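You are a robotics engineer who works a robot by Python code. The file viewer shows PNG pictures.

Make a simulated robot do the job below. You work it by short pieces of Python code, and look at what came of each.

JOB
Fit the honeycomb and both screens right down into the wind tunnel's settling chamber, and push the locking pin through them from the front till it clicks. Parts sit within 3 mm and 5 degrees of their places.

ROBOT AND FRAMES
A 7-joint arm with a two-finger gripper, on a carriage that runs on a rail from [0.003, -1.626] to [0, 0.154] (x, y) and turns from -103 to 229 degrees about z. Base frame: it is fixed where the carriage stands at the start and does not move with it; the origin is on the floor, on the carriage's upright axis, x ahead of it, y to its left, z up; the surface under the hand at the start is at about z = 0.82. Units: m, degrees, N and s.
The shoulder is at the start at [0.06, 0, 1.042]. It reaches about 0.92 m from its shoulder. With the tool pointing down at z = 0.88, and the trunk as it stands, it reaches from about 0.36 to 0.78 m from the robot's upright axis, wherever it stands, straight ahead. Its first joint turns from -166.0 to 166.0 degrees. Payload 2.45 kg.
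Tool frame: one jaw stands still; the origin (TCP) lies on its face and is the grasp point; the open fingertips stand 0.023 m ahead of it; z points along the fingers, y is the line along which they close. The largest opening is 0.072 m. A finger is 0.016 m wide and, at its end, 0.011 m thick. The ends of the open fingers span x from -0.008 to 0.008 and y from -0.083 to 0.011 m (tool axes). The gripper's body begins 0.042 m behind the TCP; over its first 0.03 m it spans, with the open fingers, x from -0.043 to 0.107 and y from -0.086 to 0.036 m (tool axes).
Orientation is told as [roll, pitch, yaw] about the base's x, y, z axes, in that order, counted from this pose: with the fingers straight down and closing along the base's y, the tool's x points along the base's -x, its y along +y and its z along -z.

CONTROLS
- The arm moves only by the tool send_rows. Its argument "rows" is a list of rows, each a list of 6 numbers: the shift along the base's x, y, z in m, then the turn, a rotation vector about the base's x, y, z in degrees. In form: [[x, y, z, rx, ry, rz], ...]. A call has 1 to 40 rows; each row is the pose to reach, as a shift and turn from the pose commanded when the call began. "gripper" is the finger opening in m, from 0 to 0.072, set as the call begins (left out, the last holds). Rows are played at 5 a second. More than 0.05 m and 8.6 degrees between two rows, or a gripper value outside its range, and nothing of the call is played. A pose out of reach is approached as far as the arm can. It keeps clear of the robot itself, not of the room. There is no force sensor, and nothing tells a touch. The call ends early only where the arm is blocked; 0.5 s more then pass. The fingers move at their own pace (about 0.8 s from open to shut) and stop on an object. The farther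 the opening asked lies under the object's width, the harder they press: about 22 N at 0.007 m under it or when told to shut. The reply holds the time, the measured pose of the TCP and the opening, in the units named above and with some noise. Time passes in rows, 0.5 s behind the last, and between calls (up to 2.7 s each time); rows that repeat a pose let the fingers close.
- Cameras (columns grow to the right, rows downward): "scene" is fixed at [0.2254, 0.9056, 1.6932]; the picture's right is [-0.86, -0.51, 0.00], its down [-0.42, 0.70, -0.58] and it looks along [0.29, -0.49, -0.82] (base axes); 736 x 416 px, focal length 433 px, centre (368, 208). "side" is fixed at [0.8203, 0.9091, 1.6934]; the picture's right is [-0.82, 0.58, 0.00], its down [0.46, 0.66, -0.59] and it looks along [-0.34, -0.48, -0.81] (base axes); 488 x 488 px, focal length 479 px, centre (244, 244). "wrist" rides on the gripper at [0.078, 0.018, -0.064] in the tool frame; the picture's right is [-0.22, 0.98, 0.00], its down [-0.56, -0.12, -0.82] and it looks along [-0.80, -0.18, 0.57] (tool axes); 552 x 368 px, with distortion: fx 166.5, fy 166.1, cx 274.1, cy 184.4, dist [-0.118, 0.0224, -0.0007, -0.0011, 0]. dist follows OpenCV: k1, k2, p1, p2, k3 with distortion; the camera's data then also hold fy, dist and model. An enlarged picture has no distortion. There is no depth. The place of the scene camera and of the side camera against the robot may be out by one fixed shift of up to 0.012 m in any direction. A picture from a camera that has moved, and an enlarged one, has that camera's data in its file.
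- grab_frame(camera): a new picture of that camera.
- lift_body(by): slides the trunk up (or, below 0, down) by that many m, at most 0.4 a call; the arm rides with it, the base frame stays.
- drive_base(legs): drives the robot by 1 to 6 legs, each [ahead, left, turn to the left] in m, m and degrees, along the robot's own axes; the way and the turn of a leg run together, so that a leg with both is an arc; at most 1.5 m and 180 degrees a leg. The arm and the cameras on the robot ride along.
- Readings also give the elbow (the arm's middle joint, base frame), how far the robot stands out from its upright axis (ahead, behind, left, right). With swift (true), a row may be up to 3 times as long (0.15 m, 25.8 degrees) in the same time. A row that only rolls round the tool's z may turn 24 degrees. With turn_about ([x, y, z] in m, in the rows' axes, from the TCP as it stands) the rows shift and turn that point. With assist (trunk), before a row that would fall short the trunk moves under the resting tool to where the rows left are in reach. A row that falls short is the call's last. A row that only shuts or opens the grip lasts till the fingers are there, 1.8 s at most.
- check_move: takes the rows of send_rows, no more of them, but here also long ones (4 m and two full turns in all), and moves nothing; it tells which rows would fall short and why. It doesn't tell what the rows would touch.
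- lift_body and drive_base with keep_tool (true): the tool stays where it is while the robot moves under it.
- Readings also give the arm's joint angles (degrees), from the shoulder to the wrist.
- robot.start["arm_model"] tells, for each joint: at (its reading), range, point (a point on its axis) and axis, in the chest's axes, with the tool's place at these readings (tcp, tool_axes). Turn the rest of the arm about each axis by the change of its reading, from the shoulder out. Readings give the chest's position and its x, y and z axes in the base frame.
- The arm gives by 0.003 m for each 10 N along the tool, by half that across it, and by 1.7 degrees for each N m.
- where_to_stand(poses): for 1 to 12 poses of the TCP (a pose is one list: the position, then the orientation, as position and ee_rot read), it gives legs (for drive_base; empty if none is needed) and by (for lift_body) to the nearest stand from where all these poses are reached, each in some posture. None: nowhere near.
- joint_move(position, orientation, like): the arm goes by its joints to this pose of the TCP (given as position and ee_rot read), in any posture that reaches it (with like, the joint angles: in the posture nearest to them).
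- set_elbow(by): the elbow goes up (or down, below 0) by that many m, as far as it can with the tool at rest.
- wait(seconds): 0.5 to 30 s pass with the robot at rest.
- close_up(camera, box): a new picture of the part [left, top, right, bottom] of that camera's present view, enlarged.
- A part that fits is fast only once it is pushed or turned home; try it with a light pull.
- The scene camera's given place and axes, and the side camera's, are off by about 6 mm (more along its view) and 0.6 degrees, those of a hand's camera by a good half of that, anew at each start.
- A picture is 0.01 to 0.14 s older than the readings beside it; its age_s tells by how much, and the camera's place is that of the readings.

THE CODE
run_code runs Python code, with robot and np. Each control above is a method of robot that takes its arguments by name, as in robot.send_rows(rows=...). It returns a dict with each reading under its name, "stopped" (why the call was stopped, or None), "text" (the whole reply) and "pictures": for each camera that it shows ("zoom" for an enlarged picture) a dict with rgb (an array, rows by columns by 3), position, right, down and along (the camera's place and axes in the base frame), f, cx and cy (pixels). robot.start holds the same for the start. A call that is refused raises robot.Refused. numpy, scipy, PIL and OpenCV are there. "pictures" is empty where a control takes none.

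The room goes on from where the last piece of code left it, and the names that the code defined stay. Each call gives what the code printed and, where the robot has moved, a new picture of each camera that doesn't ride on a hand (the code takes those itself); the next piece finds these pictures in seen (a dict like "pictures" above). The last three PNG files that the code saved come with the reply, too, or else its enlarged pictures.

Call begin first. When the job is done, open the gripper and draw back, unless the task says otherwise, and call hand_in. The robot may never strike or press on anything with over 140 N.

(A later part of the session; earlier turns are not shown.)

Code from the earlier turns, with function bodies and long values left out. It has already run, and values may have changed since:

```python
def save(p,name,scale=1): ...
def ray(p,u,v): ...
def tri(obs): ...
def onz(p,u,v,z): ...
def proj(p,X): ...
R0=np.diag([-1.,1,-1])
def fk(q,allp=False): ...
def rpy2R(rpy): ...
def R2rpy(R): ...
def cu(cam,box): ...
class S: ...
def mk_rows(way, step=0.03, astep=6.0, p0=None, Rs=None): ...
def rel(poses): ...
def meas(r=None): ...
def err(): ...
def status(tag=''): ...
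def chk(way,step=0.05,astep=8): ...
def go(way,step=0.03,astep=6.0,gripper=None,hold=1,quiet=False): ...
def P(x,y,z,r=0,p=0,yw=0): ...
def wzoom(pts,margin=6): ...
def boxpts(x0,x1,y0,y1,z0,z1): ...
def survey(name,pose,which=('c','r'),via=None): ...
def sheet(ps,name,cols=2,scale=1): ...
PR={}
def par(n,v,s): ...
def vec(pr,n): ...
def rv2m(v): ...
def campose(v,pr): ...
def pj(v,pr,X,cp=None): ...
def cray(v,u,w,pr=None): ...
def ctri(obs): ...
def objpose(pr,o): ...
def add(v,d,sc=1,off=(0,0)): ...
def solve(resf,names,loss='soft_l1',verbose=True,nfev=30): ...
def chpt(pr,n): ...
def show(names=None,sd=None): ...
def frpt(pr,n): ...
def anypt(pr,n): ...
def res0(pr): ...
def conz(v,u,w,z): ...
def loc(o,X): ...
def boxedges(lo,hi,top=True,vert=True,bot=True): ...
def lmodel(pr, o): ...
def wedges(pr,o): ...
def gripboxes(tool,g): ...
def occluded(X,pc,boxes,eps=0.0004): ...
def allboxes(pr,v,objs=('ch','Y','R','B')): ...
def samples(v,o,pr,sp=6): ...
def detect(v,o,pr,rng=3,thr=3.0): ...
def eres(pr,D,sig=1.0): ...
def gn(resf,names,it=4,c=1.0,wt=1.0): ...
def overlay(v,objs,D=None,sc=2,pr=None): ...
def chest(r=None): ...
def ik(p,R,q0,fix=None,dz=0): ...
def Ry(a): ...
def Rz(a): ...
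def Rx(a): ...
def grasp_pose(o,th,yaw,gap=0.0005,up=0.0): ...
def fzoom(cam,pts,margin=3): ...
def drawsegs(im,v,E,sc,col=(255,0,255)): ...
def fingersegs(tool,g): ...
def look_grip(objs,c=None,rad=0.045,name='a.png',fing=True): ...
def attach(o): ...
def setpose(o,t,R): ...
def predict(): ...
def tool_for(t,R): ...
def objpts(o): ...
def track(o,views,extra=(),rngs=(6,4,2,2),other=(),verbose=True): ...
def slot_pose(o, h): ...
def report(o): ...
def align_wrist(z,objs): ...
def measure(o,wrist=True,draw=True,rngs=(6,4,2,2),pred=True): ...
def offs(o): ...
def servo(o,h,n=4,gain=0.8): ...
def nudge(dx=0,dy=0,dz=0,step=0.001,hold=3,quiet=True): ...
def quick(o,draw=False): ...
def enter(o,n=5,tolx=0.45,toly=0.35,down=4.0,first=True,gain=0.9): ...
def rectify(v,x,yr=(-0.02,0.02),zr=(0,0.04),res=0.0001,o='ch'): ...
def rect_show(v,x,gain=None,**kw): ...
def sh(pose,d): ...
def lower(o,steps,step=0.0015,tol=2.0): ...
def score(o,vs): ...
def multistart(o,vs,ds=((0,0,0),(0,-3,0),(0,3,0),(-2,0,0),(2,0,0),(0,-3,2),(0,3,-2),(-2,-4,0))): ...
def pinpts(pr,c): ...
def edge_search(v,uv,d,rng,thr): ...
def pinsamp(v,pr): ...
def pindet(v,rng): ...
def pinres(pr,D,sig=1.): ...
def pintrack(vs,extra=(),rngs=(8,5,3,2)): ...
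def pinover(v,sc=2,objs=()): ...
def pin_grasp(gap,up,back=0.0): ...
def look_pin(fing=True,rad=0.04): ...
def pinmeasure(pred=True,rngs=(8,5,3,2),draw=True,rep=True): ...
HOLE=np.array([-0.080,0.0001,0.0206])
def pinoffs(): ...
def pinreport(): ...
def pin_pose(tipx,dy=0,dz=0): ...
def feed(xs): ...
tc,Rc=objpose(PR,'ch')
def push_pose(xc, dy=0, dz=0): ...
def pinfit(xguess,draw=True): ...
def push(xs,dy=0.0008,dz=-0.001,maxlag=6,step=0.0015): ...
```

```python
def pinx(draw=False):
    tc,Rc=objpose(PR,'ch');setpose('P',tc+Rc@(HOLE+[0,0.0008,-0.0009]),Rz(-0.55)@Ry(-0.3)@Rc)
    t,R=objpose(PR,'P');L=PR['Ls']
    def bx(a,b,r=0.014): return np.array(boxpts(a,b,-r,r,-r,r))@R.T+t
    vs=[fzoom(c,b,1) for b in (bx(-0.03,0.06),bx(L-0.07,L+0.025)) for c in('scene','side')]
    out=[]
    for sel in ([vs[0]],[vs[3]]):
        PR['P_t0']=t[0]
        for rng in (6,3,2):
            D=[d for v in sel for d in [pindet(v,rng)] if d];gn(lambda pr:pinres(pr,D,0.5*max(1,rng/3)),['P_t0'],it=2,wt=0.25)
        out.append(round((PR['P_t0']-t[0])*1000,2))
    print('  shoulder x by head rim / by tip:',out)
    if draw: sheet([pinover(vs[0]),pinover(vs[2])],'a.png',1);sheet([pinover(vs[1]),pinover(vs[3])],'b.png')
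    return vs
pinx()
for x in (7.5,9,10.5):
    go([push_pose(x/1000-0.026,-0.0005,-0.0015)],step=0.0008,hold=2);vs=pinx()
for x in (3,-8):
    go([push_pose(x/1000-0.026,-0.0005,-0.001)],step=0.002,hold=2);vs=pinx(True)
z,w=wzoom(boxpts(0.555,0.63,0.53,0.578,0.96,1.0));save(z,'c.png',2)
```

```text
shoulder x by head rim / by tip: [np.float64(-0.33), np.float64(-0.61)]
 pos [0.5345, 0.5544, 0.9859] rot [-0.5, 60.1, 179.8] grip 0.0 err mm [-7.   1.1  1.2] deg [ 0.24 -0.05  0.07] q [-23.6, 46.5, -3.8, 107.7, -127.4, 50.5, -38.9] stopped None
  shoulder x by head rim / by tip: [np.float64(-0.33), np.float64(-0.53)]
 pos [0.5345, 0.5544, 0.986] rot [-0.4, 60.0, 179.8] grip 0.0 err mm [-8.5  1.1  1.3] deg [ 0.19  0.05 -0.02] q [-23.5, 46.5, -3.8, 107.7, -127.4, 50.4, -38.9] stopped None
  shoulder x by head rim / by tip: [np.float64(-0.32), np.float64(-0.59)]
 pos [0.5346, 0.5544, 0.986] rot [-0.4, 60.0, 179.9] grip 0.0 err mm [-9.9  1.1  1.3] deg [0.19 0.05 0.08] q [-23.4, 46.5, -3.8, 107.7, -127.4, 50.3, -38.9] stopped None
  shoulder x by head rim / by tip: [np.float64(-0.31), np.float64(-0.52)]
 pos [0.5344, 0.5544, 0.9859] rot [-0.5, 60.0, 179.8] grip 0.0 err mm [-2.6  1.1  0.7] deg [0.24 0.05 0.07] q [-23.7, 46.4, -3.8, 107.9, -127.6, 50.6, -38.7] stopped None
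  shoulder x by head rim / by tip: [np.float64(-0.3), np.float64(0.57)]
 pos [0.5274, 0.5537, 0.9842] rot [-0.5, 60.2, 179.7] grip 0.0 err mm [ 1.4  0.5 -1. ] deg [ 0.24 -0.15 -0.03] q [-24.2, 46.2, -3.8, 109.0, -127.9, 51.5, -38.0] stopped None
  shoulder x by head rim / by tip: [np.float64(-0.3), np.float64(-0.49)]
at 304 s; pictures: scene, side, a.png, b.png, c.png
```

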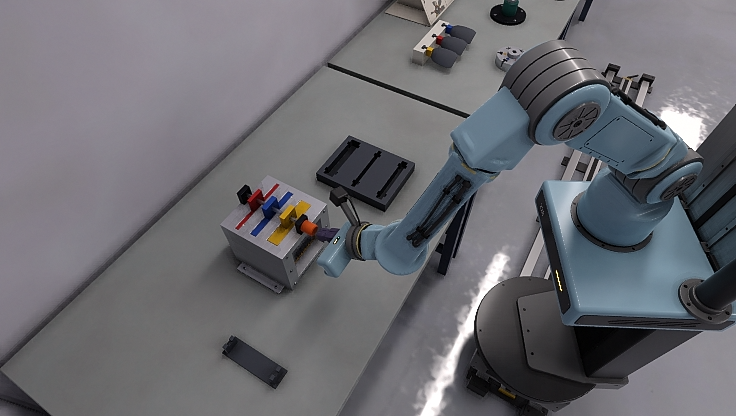

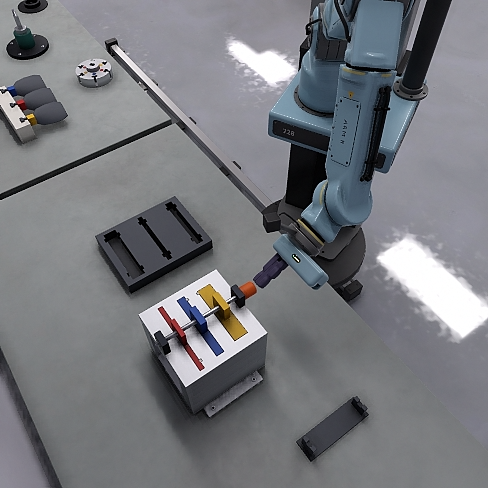

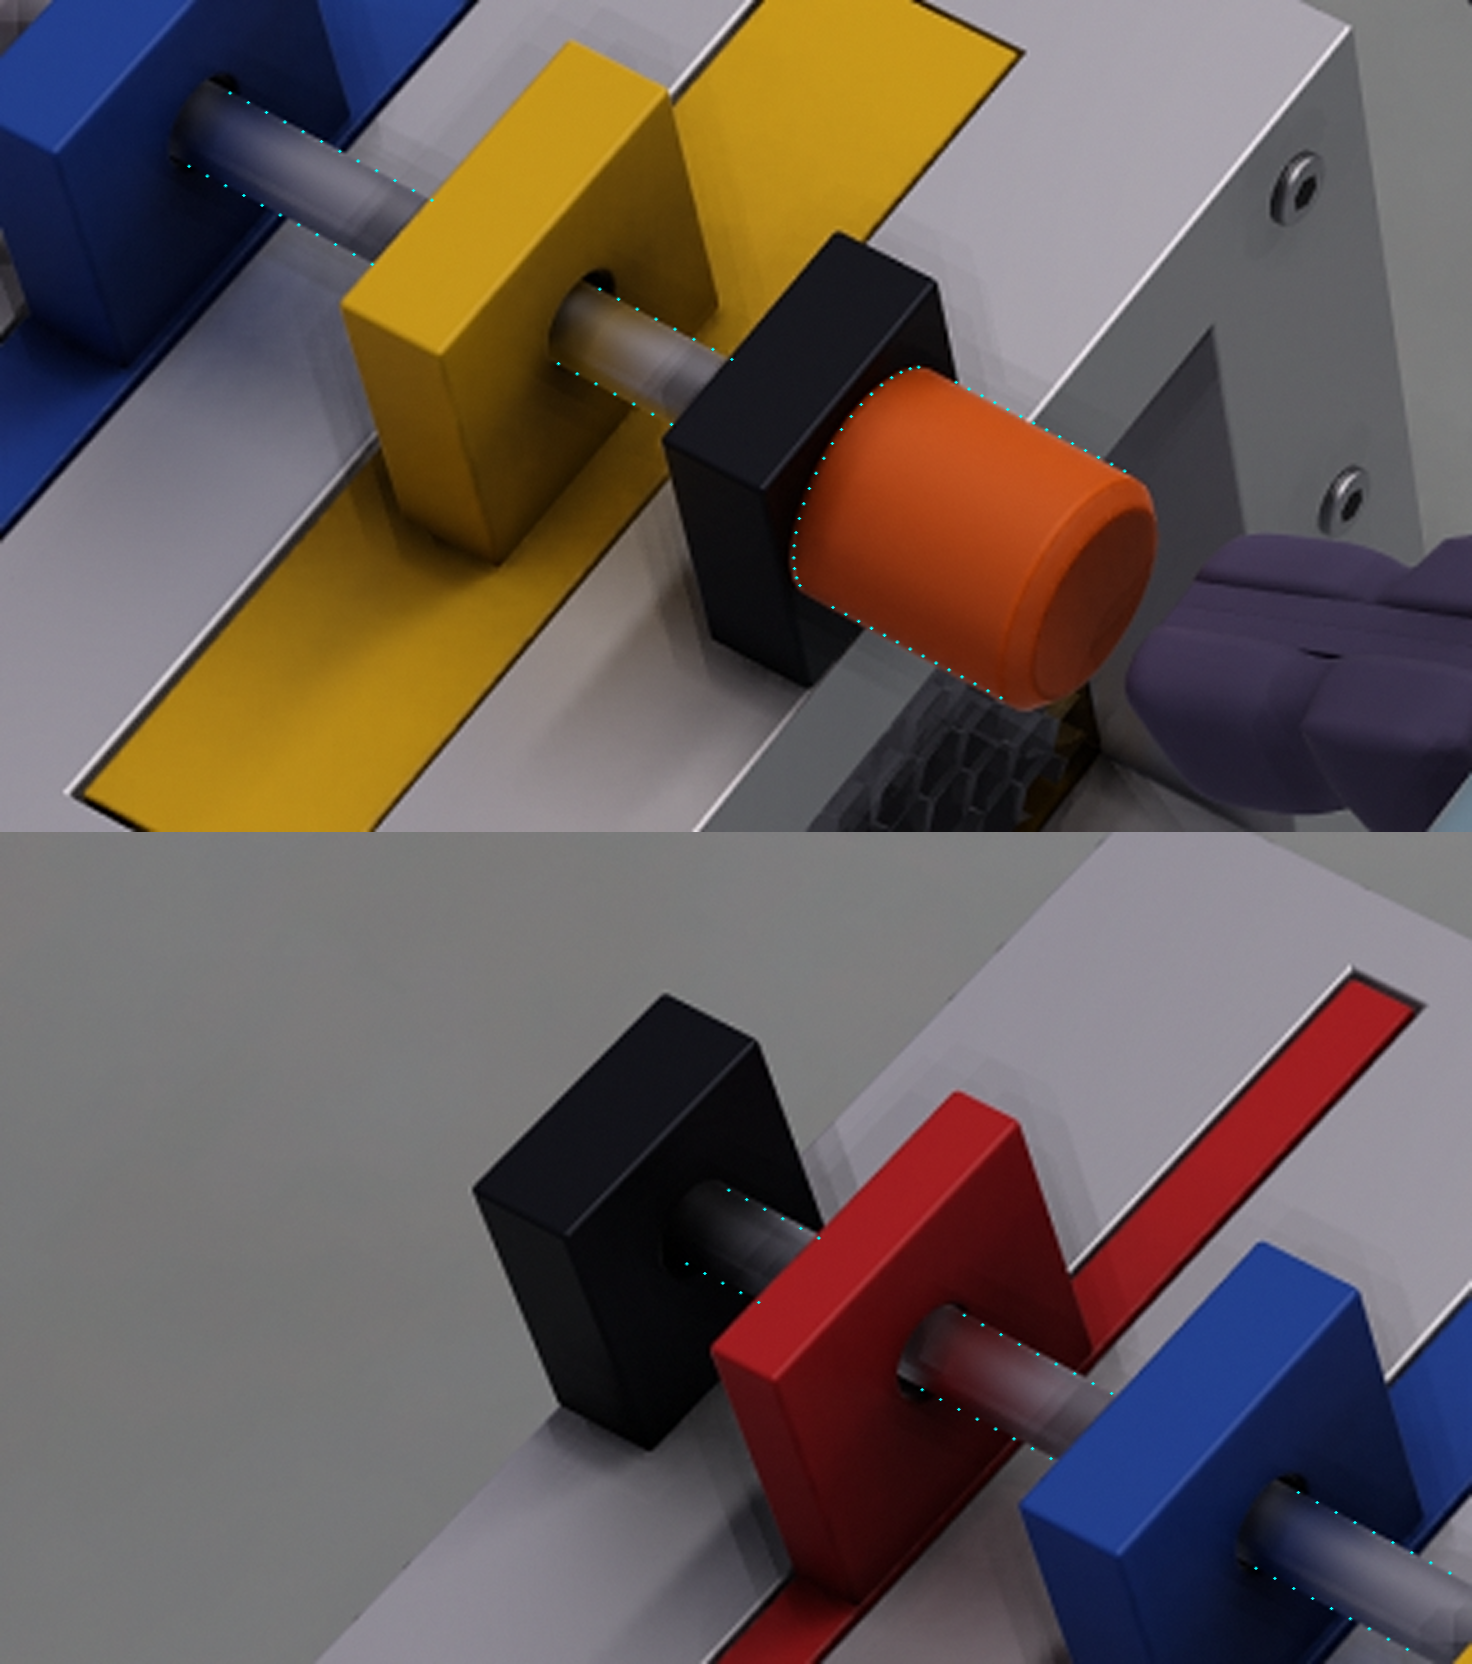

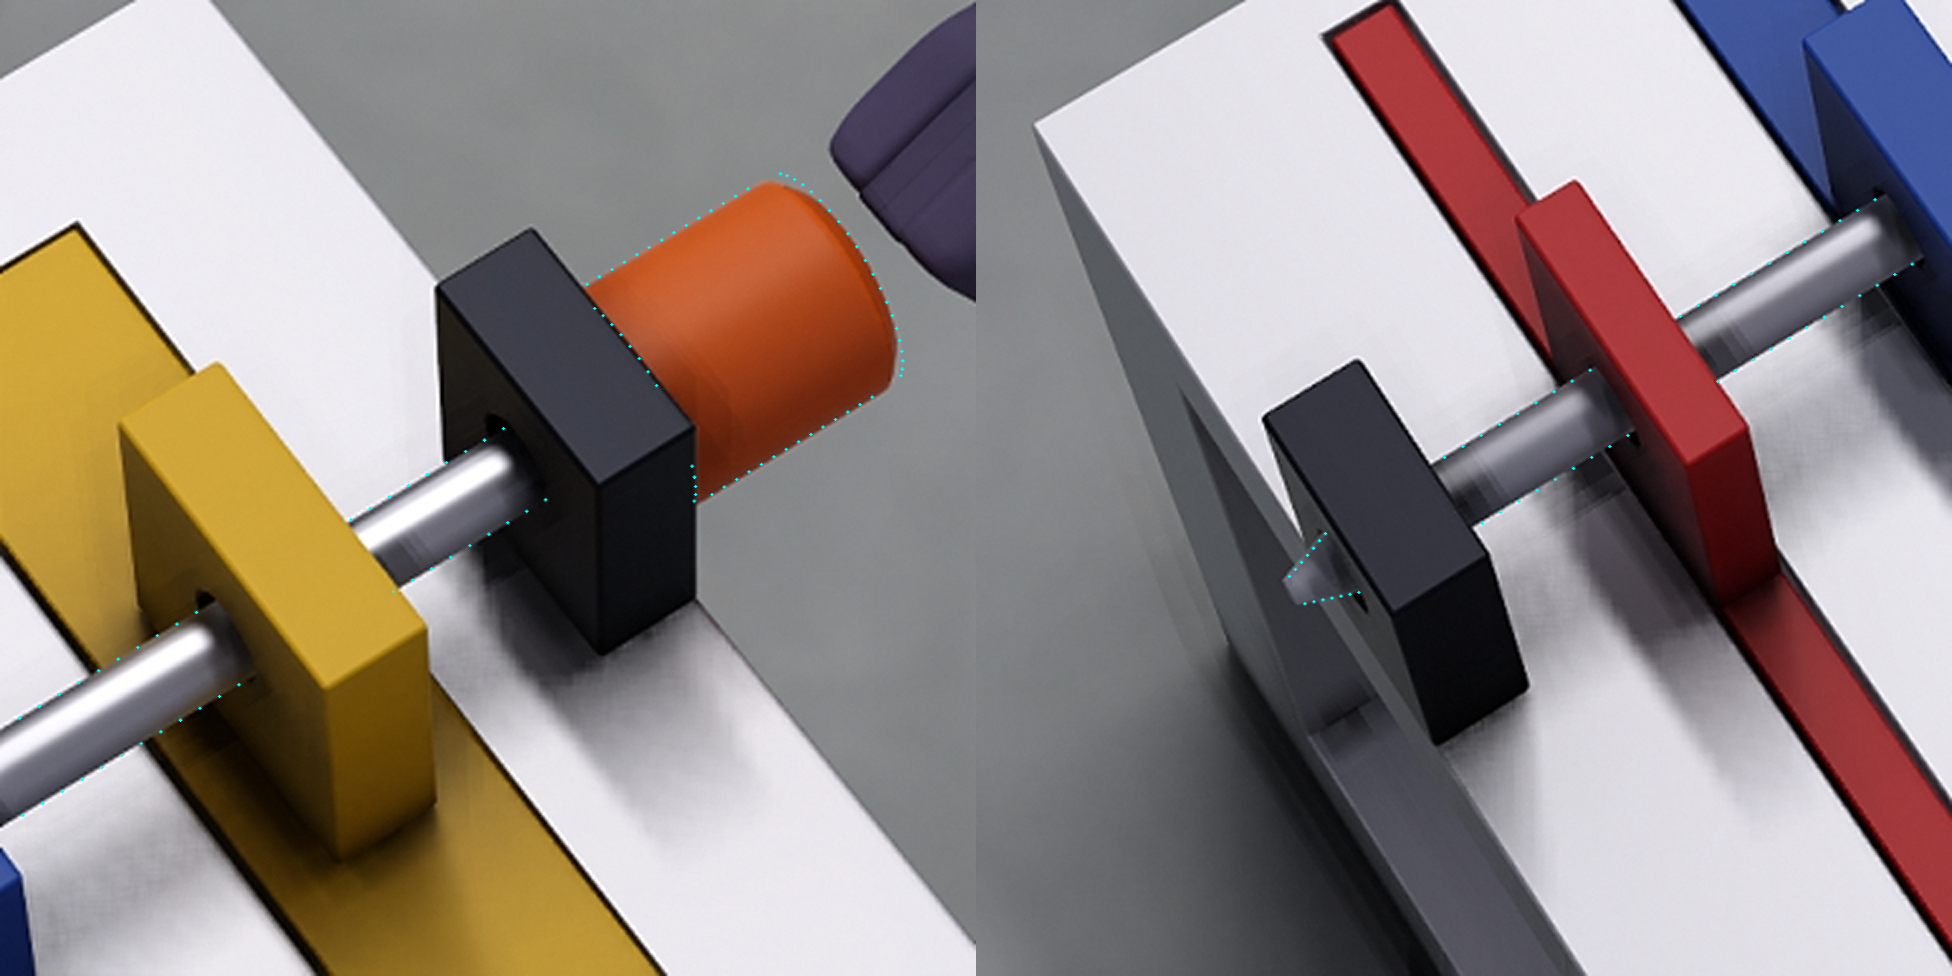

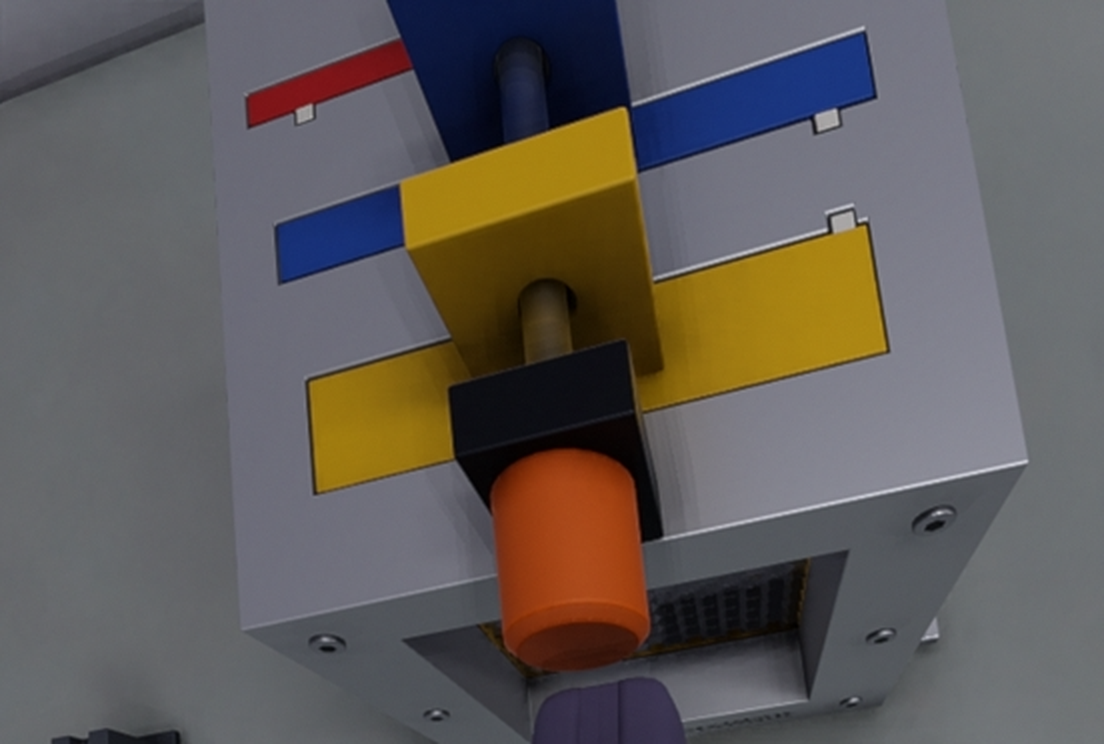

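```python
RV=Rc@Ry(-30)@Rz(180)@R0
pv=tc+Rc@(HOLE+[0,0,0.15])-RV@np.array([0.078,0.018,-0.064])
way=[(S.p+[-0.01,0,0.03],S.R),(S.p+[-0.005,0.005,0.06],S.R),(pv,RV)]
t=chk(way);print(t,pv)
assert 'every row is in reach' in t
go(way,step=0.012,astep=4,hold=3,gripper=0.04)
z,w=wzoom(boxpts(0.553,0.61,0.535,0.573,0.97,0.995),2);save(z,'a.png',2);print(loc('ch',campose(z,PR)[0])-HOLE)
z,w=wzoom(boxpts(0.553,0.70,0.476,0.632,0.96,0.995),2);save(z,'b.png',2)
```

```text
every row is in reach [0.5473 0.5718 1.0366]
 pos [0.548, 0.5742, 1.0369] rot [-0.1, 29.7, -179.9] grip 0.0399 err mm [0.7 2.4 0.3] deg [ 0.07  0.35 -0.01] q [-6.0, 42.1, 15.6, 90.2, -65.9, 45.0, -107.1] stopped None
[ 0.0025 -0.0016  0.1527]
at 307 s; pictures: scene, side, a.png, b.png
```

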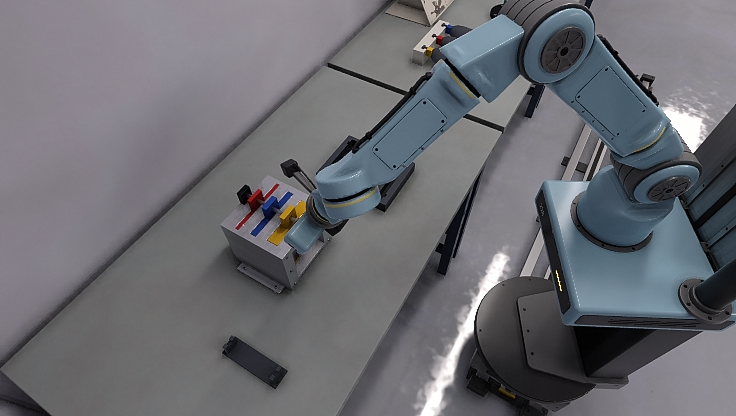

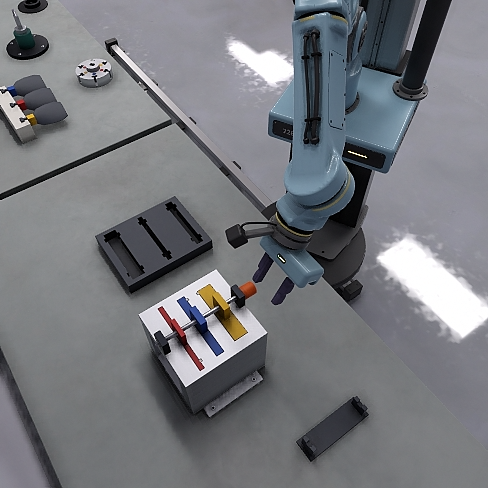

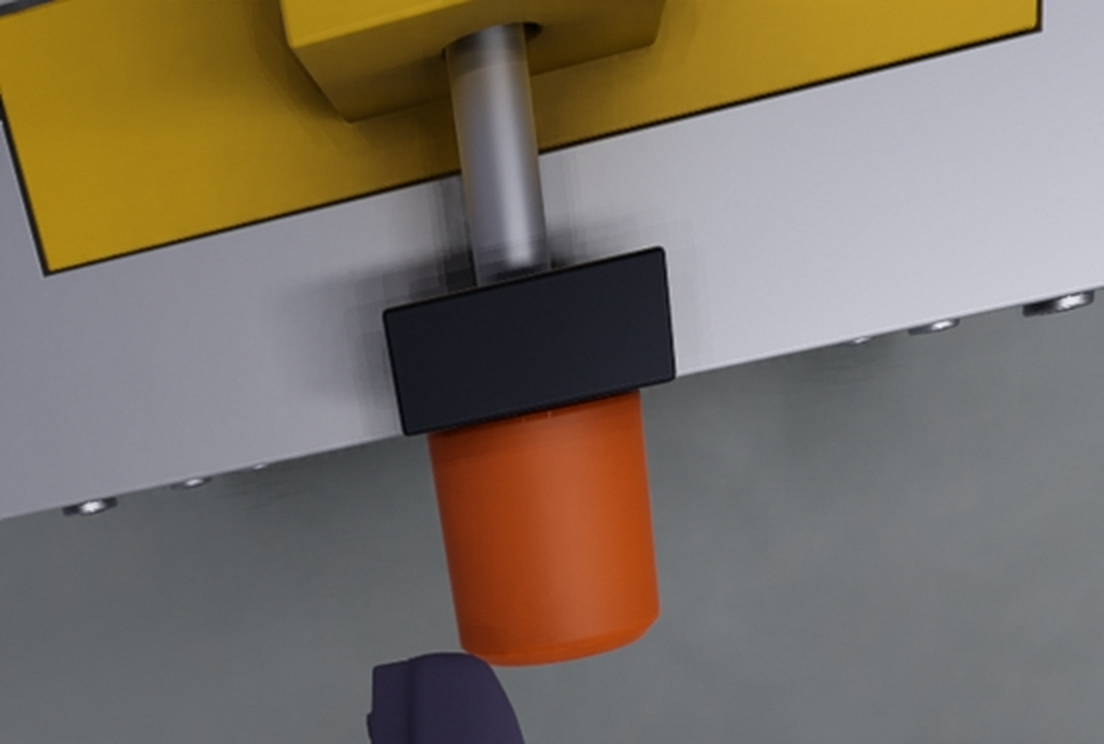

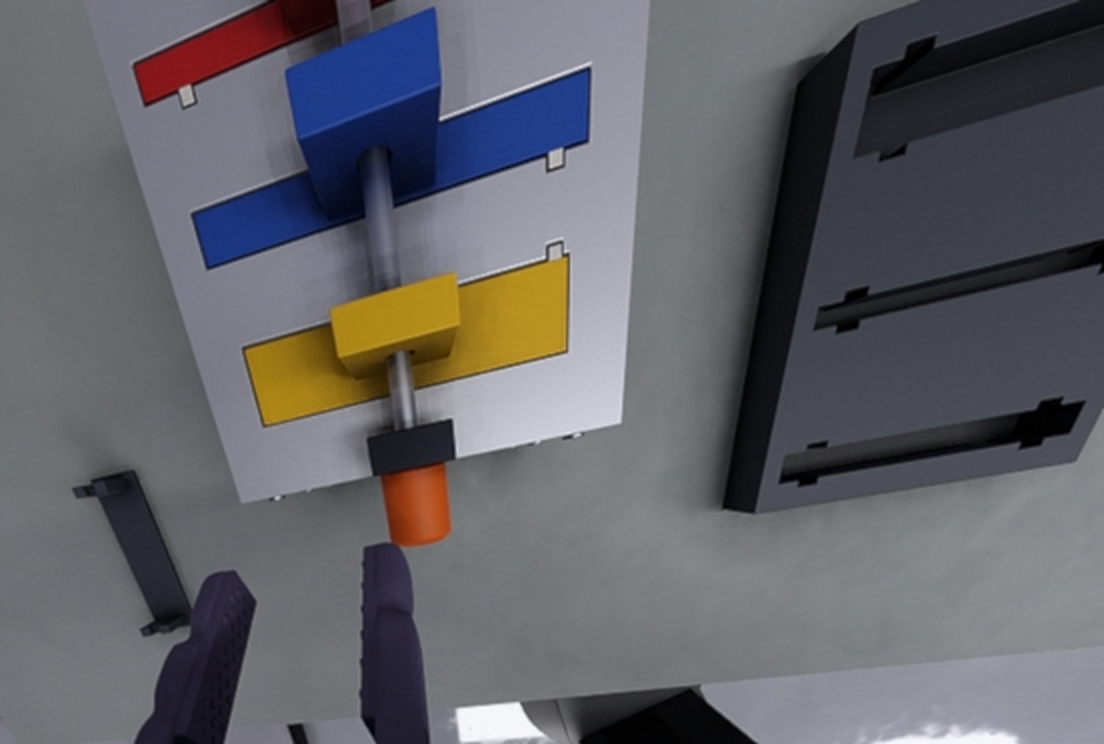

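```python
RG=Rc@Ry(-45)@Rz(180)@R0
def head_grasp(gap,back=0.0,up=0.0):
    return tc+Rc@(HOLE+[-0.0175-back,0.0008,-0.001+up])-0.012*RG[:,2]+(0.012+gap)*RG[:,1],RG
way=[head_grasp(0.006,0.035,0.04),head_grasp(0.006,0.03,0.0),head_grasp(0.006)]
t=chk(way);print(t)
assert 'every row is in reach' in t
go(way[:2],step=0.012,astep=4,hold=0);go(way[2:],step=0.005,hold=1)
go([head_grasp(0.0003)],step=0.0015,hold=2)
go([(S.p,S.R)],gripper=0.0,hold=5)
vs=pinx();pg=S.p.copy()
go([(pg+[-0.0032,0,0],S.R)],step=0.0008,hold=4)
vs=pinx(True)
```

```text
every row is in reach
 pos [0.5279, 0.5382, 0.988] rot [-0.3, 45.2, 179.9] grip 0.0399 err mm [ 0.9  1.7 -0.5] deg [ 0.2  -0.15 -0.05] q [-19.8, 42.0, -3.0, 107.5, -105.7, 33.6, -53.2] stopped None
 pos [0.5575, 0.5368, 0.9878] rot [-0.3, 45.2, 179.9] grip 0.0399 err mm [ 0.5  0.2 -0.7] deg [ 0.2  -0.15 -0.05] q [-17.6, 43.8, -3.3, 102.9, -102.4, 31.5, -57.9] stopped None
 pos [0.5576, 0.5427, 0.9863] rot [-0.3, 45.2, 180.0] grip 0.0399 err mm [ 0.6  0.4 -2.2] deg [ 0.2  -0.15  0.05] q [-17.9, 44.2, -3.1, 101.9, -101.0, 31.9, -59.4] stopped None
 pos [0.5575, 0.5429, 0.9863] rot [-0.2, 45.3, -179.8] grip 0.0228 err mm [ 0.5  0.6 -2.2] deg [ 0.13 -0.25  0.18] q [-17.9, 44.2, -3.1, 101.9, -101.1, 31.8, -59.3] stopped None
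  shoulder x by head rim / by tip: [np.float64(-0.72), np.float64(1.28)]
 pos [0.5574, 0.5423, 0.9862] rot [-0.4, 45.3, -180.0] grip 0.0228 err mm [ 3.6 -0.  -2.3] deg [ 0.27 -0.25  0.12] q [-17.9, 44.1, -3.2, 102.2, -101.6, 31.7, -58.7] stopped None
  shoulder x by head rim / by tip: [np.float64(-0.87), np.float64(2.81)]
at 316 s; pictures: scene, side, a.png, b.png
```

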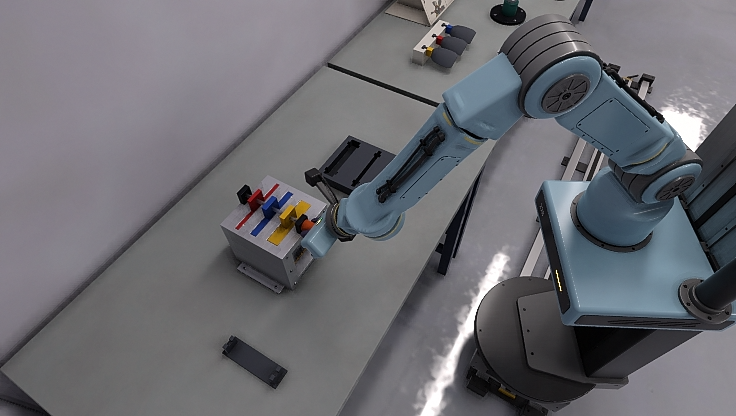

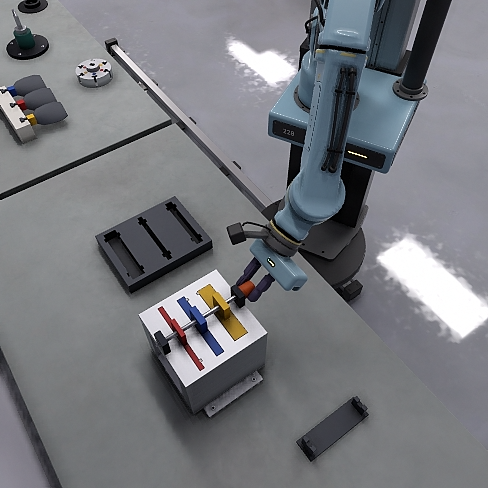

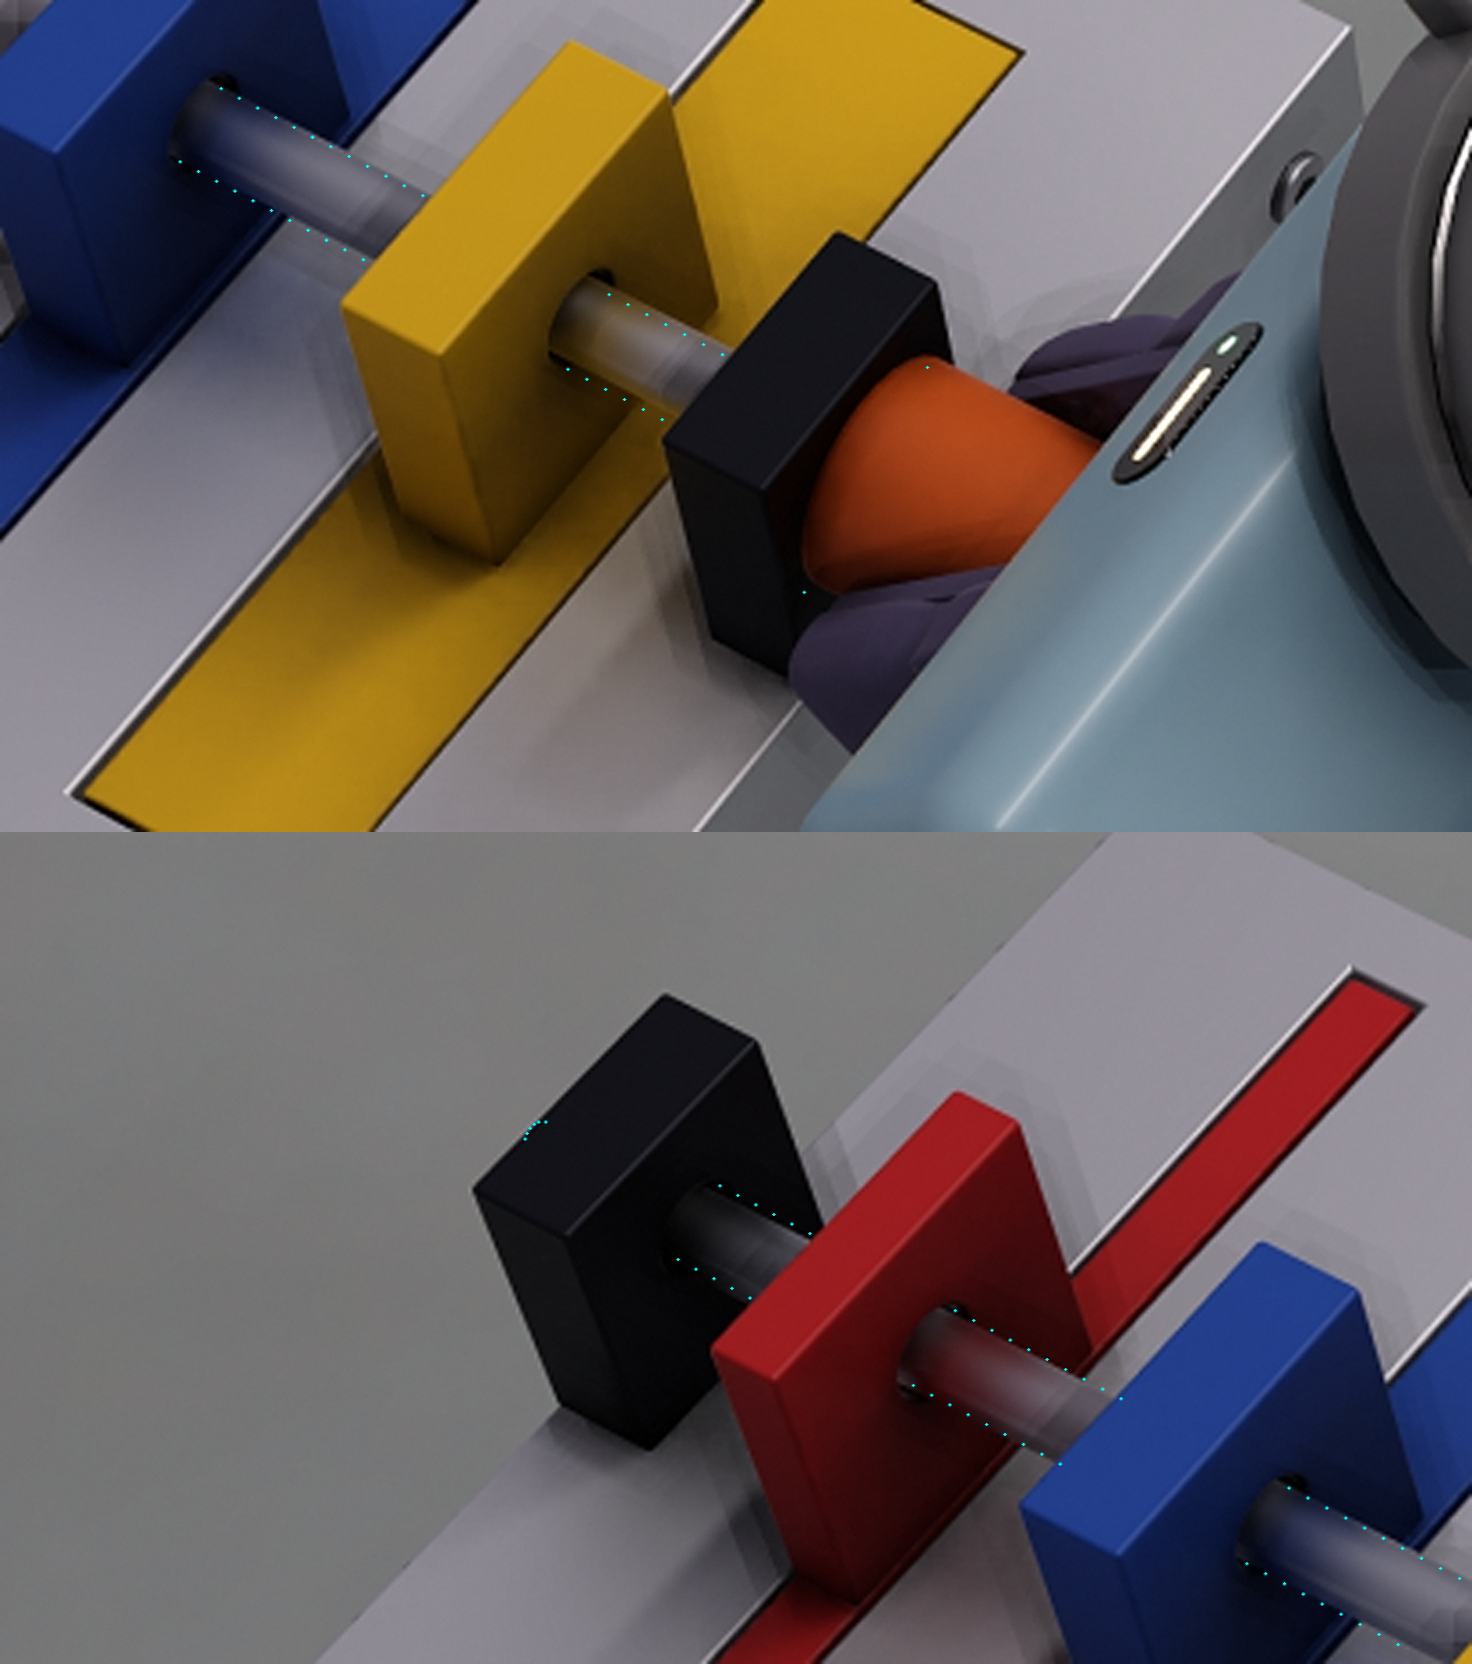

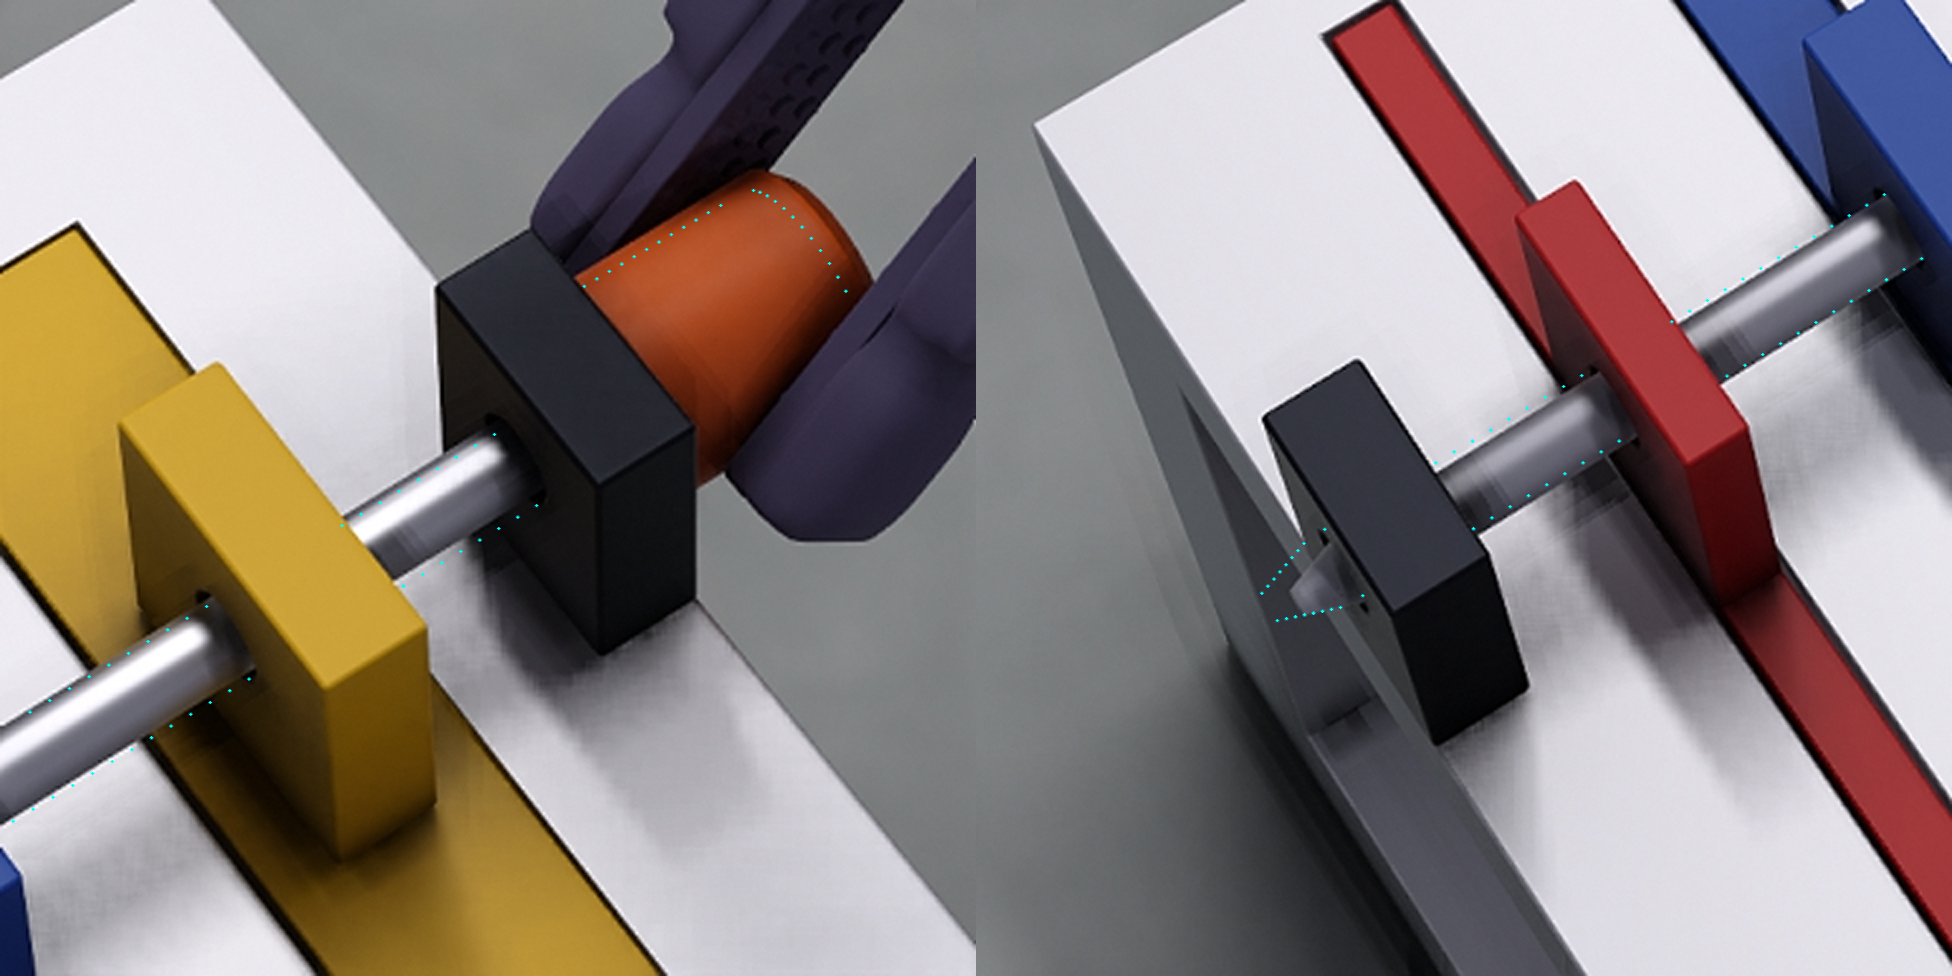

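```python
go([(pg+[0.005,0,0],S.R)],step=0.0012,hold=2)
go([(pg+[0.0005,0,0],S.R)],step=0.0015,hold=1)
go([(S.p,S.R)],gripper=0.045,hold=3)
go([(S.p+[0,-0.006,0],S.R)],step=0.002,hold=0,quiet=True)
go([(S.p+[-0.045,0,0.005],S.R)],step=0.008,hold=0,quiet=True)
go([(S.p+[0,0.01,0.05],S.R),(pv,RV)],step=0.012,astep=4,hold=3)
z,w=wzoom(boxpts(0.553,0.61,0.535,0.573,0.97,0.995),2);save(z,'c.png',2)
go([(np.array([0.50,0.53,1.10]),RV),(np.array([0.44,0.40,1.18]),Rz(120)@Ry(15)@R0)],step=0.025,astep=5,hold=2,gripper=0.072)
S.last=robot.wait(seconds=2)
pp=boxpts(0.555,0.75,0.476,0.632,0.93,0.995)
fa=fzoom('scene',pp,2);fb=fzoom('side',pp,2);save(fa,'a.png',2);save(fb,'b.png',2)
# frames: measure by their tabs only
lm_old=lmodel
def lmodel(pr,o):
    E,B=lm_old(pr,o)
    return (E[12:],B) if o in('Y','R','B') else (E,B)
pt=boxpts(0.61,0.715,0.533,0.575,0.96,0.998);vt=[fzoom('scene',pt,1),fzoom('side',pt,1)]
for o in 'YBR':
    setpose(o,*slot_pose(o,-0.125));names=[f'{o}_t{i}' for i in range(3)]
    for rng in (3,2):
        D=[d for v in vt+[fa,fb] for d in [detect(v,o,PR,rng)] if d and len(d['ii'])];gn(lambda pr:eres(pr,D,0.5),names,it=2,wt=0.15)
    print(o,'offset from seated place mm',((objpose(PR,o)[0]-slot_pose(o,-0.125)[0])*1000).round(2))
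lmodel=lm_old
```

```text
pos [0.5576, 0.5426, 0.9867] rot [-0.1, 44.9, -179.8] grip 0.0228 err mm [-4.4  0.3 -1.8] deg [0.06 0.15 0.11] q [-17.7, 44.2, -3.1, 101.7, -100.4, 31.6, -60.1] stopped None
 pos [0.5576, 0.5426, 0.9867] rot [-0.2, 45.1, -179.8] grip 0.0228 err mm [ 0.1  0.3 -1.8] deg [ 0.13 -0.05  0.18] q [-17.8, 44.2, -3.1, 101.8, -100.5, 31.6, -59.9] stopped None
 pos [0.559, 0.5434, 0.9875] rot [-0.2, 45.1, -179.8] grip 0.0449 err mm [ 1.5  1.1 -1. ] deg [ 0.13 -0.05  0.18] q [-17.7, 44.2, -3.1, 101.7, -100.4, 31.6, -60.1] stopped None
 pos [0.5479, 0.5725, 1.0362] rot [-0.1, 30.3, 179.9] grip 0.0449 err mm [ 0.6  0.7 -0.4] deg [ 0.07 -0.25 -0.21] q [-7.8, 41.7, 12.8, 90.6, -64.2, 43.4, -106.8] stopped None
 pos [0.4409, 0.3995, 1.1798] rot [0.1, 14.8, 119.8] grip 0.0717 err mm [ 0.9 -0.5 -0.2] deg [ 0.13  0.18 -0.23] q [0.7, 16.0, 9.9, 103.2, -40.6, 76.0, -95.0] stopped None
Y offset from seated place mm [-0.29  0.06  0.16]
B offset from seated place mm [ 0.   -0.03  0.25]
R offset from seated place mm [-0.    0.28  0.2 ]
at 331 s; pictures: scene, side, c.png, a.png, b.png
```

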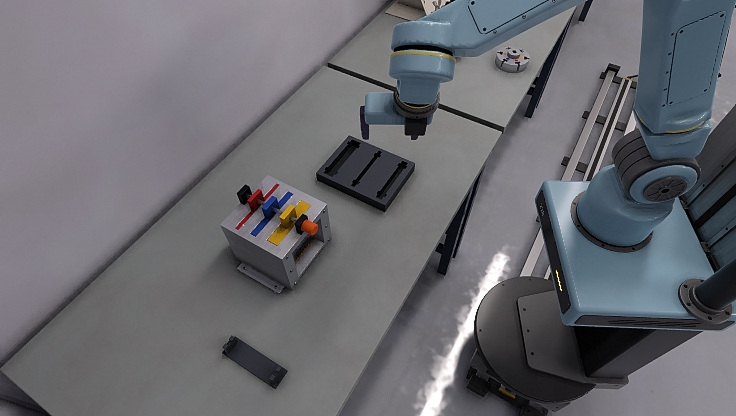

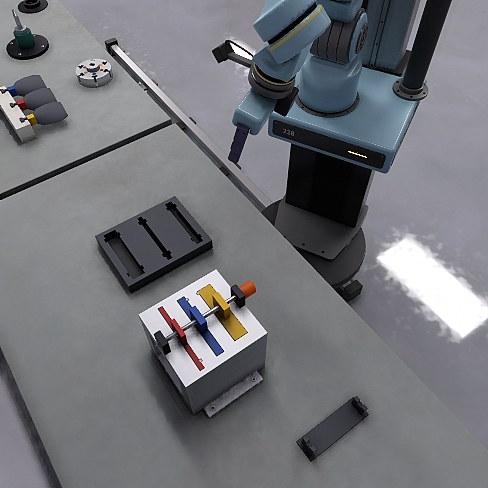

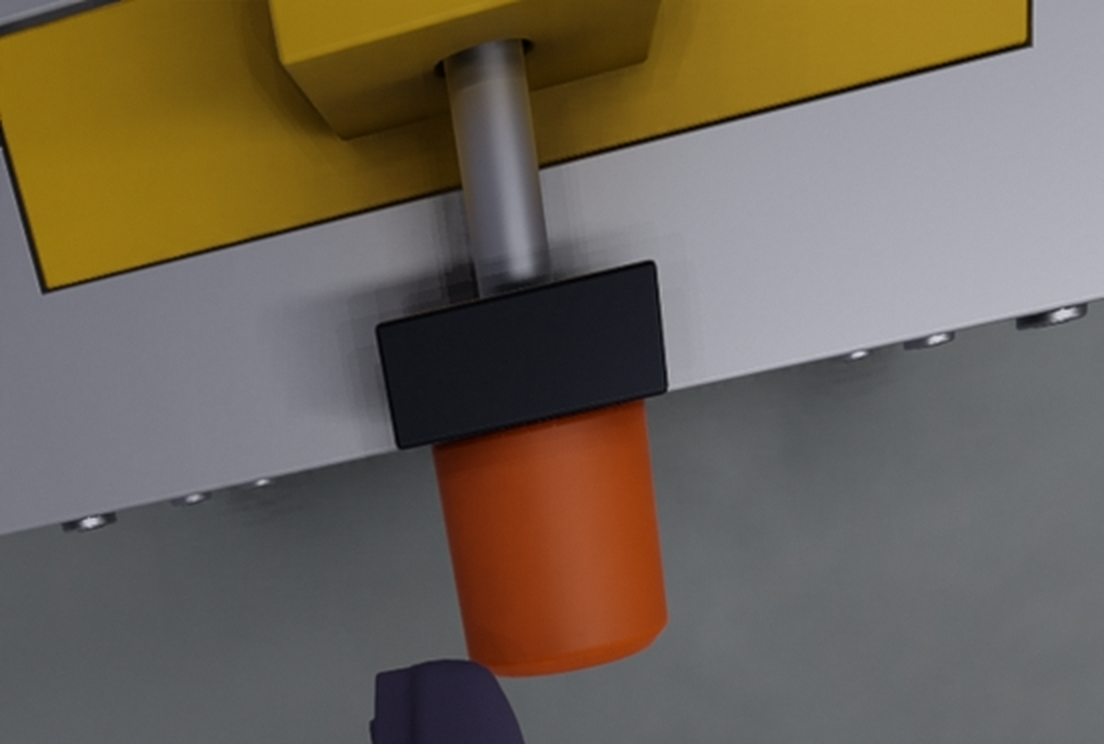

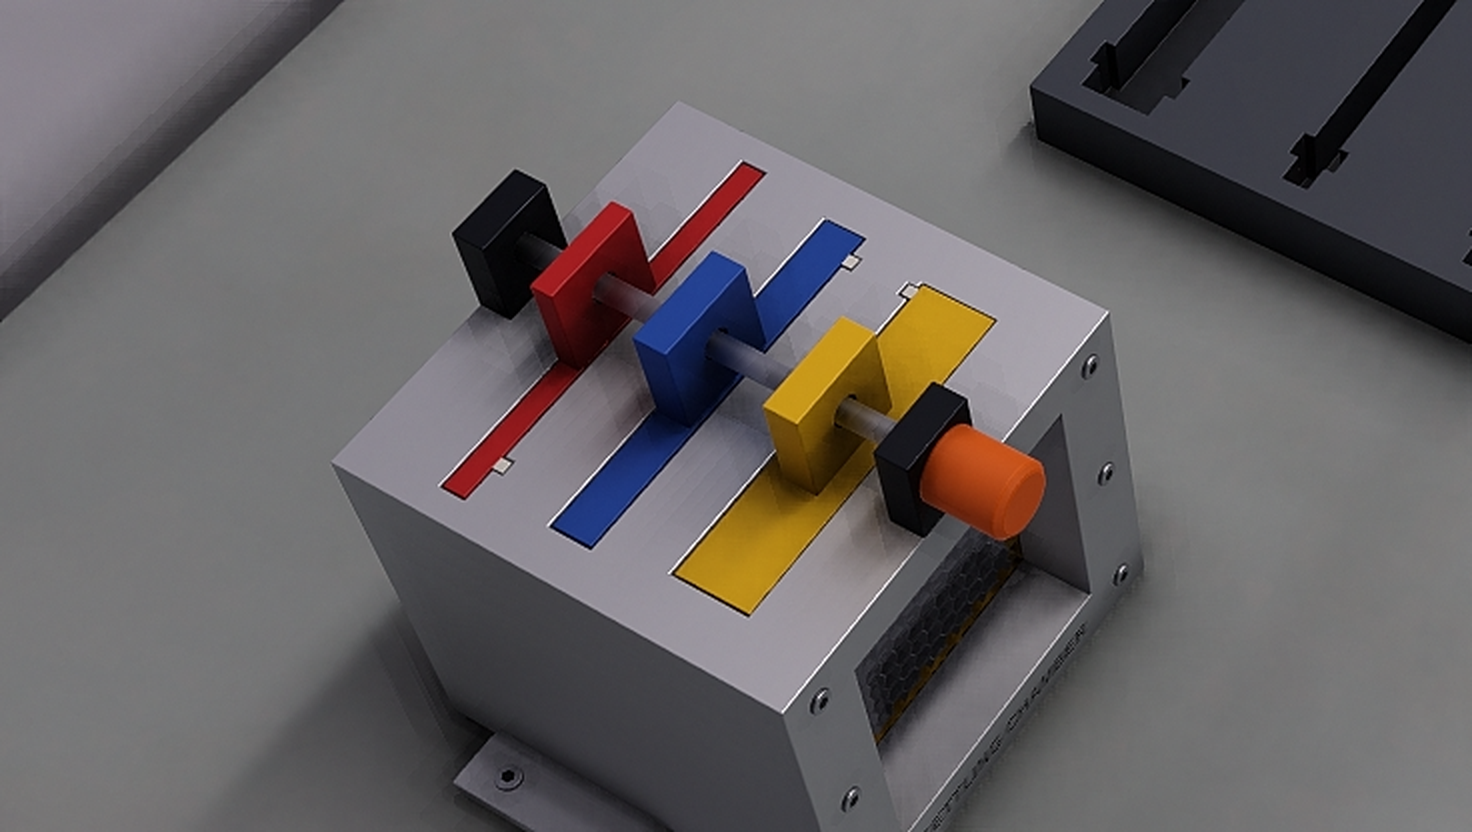

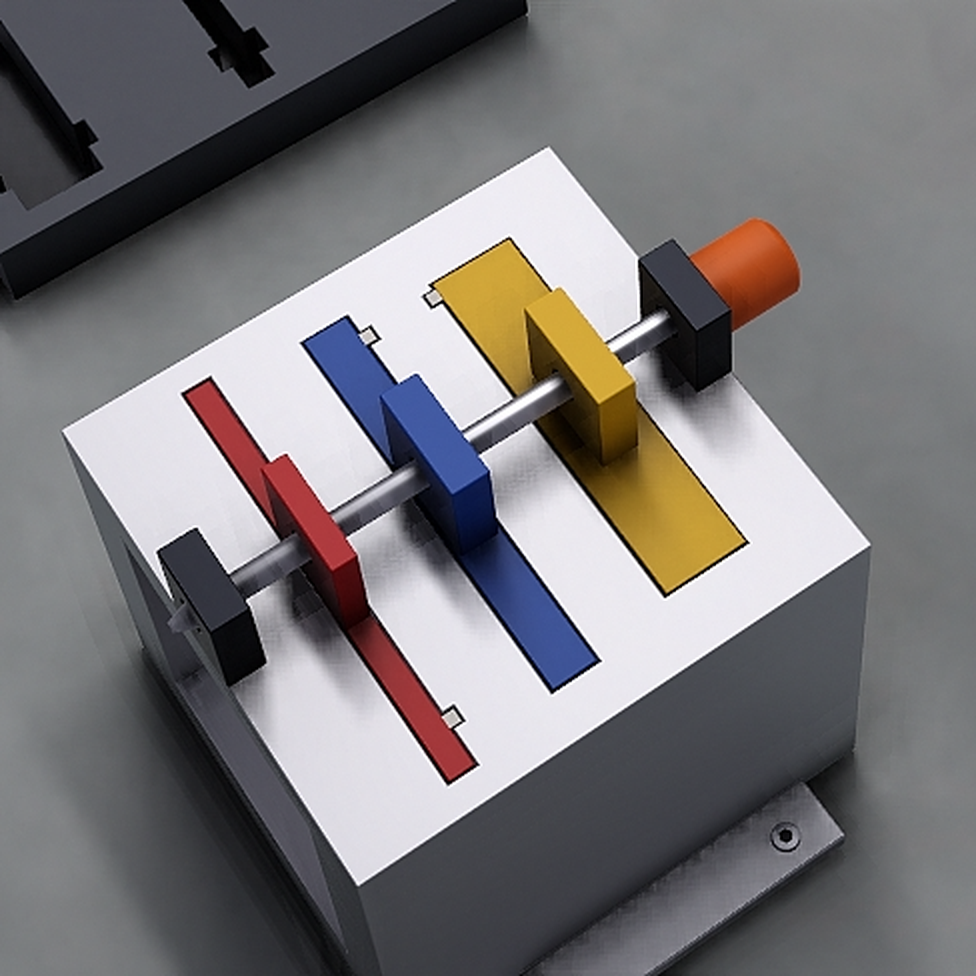

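Request:
hand_in()

```text
Handed in.
```

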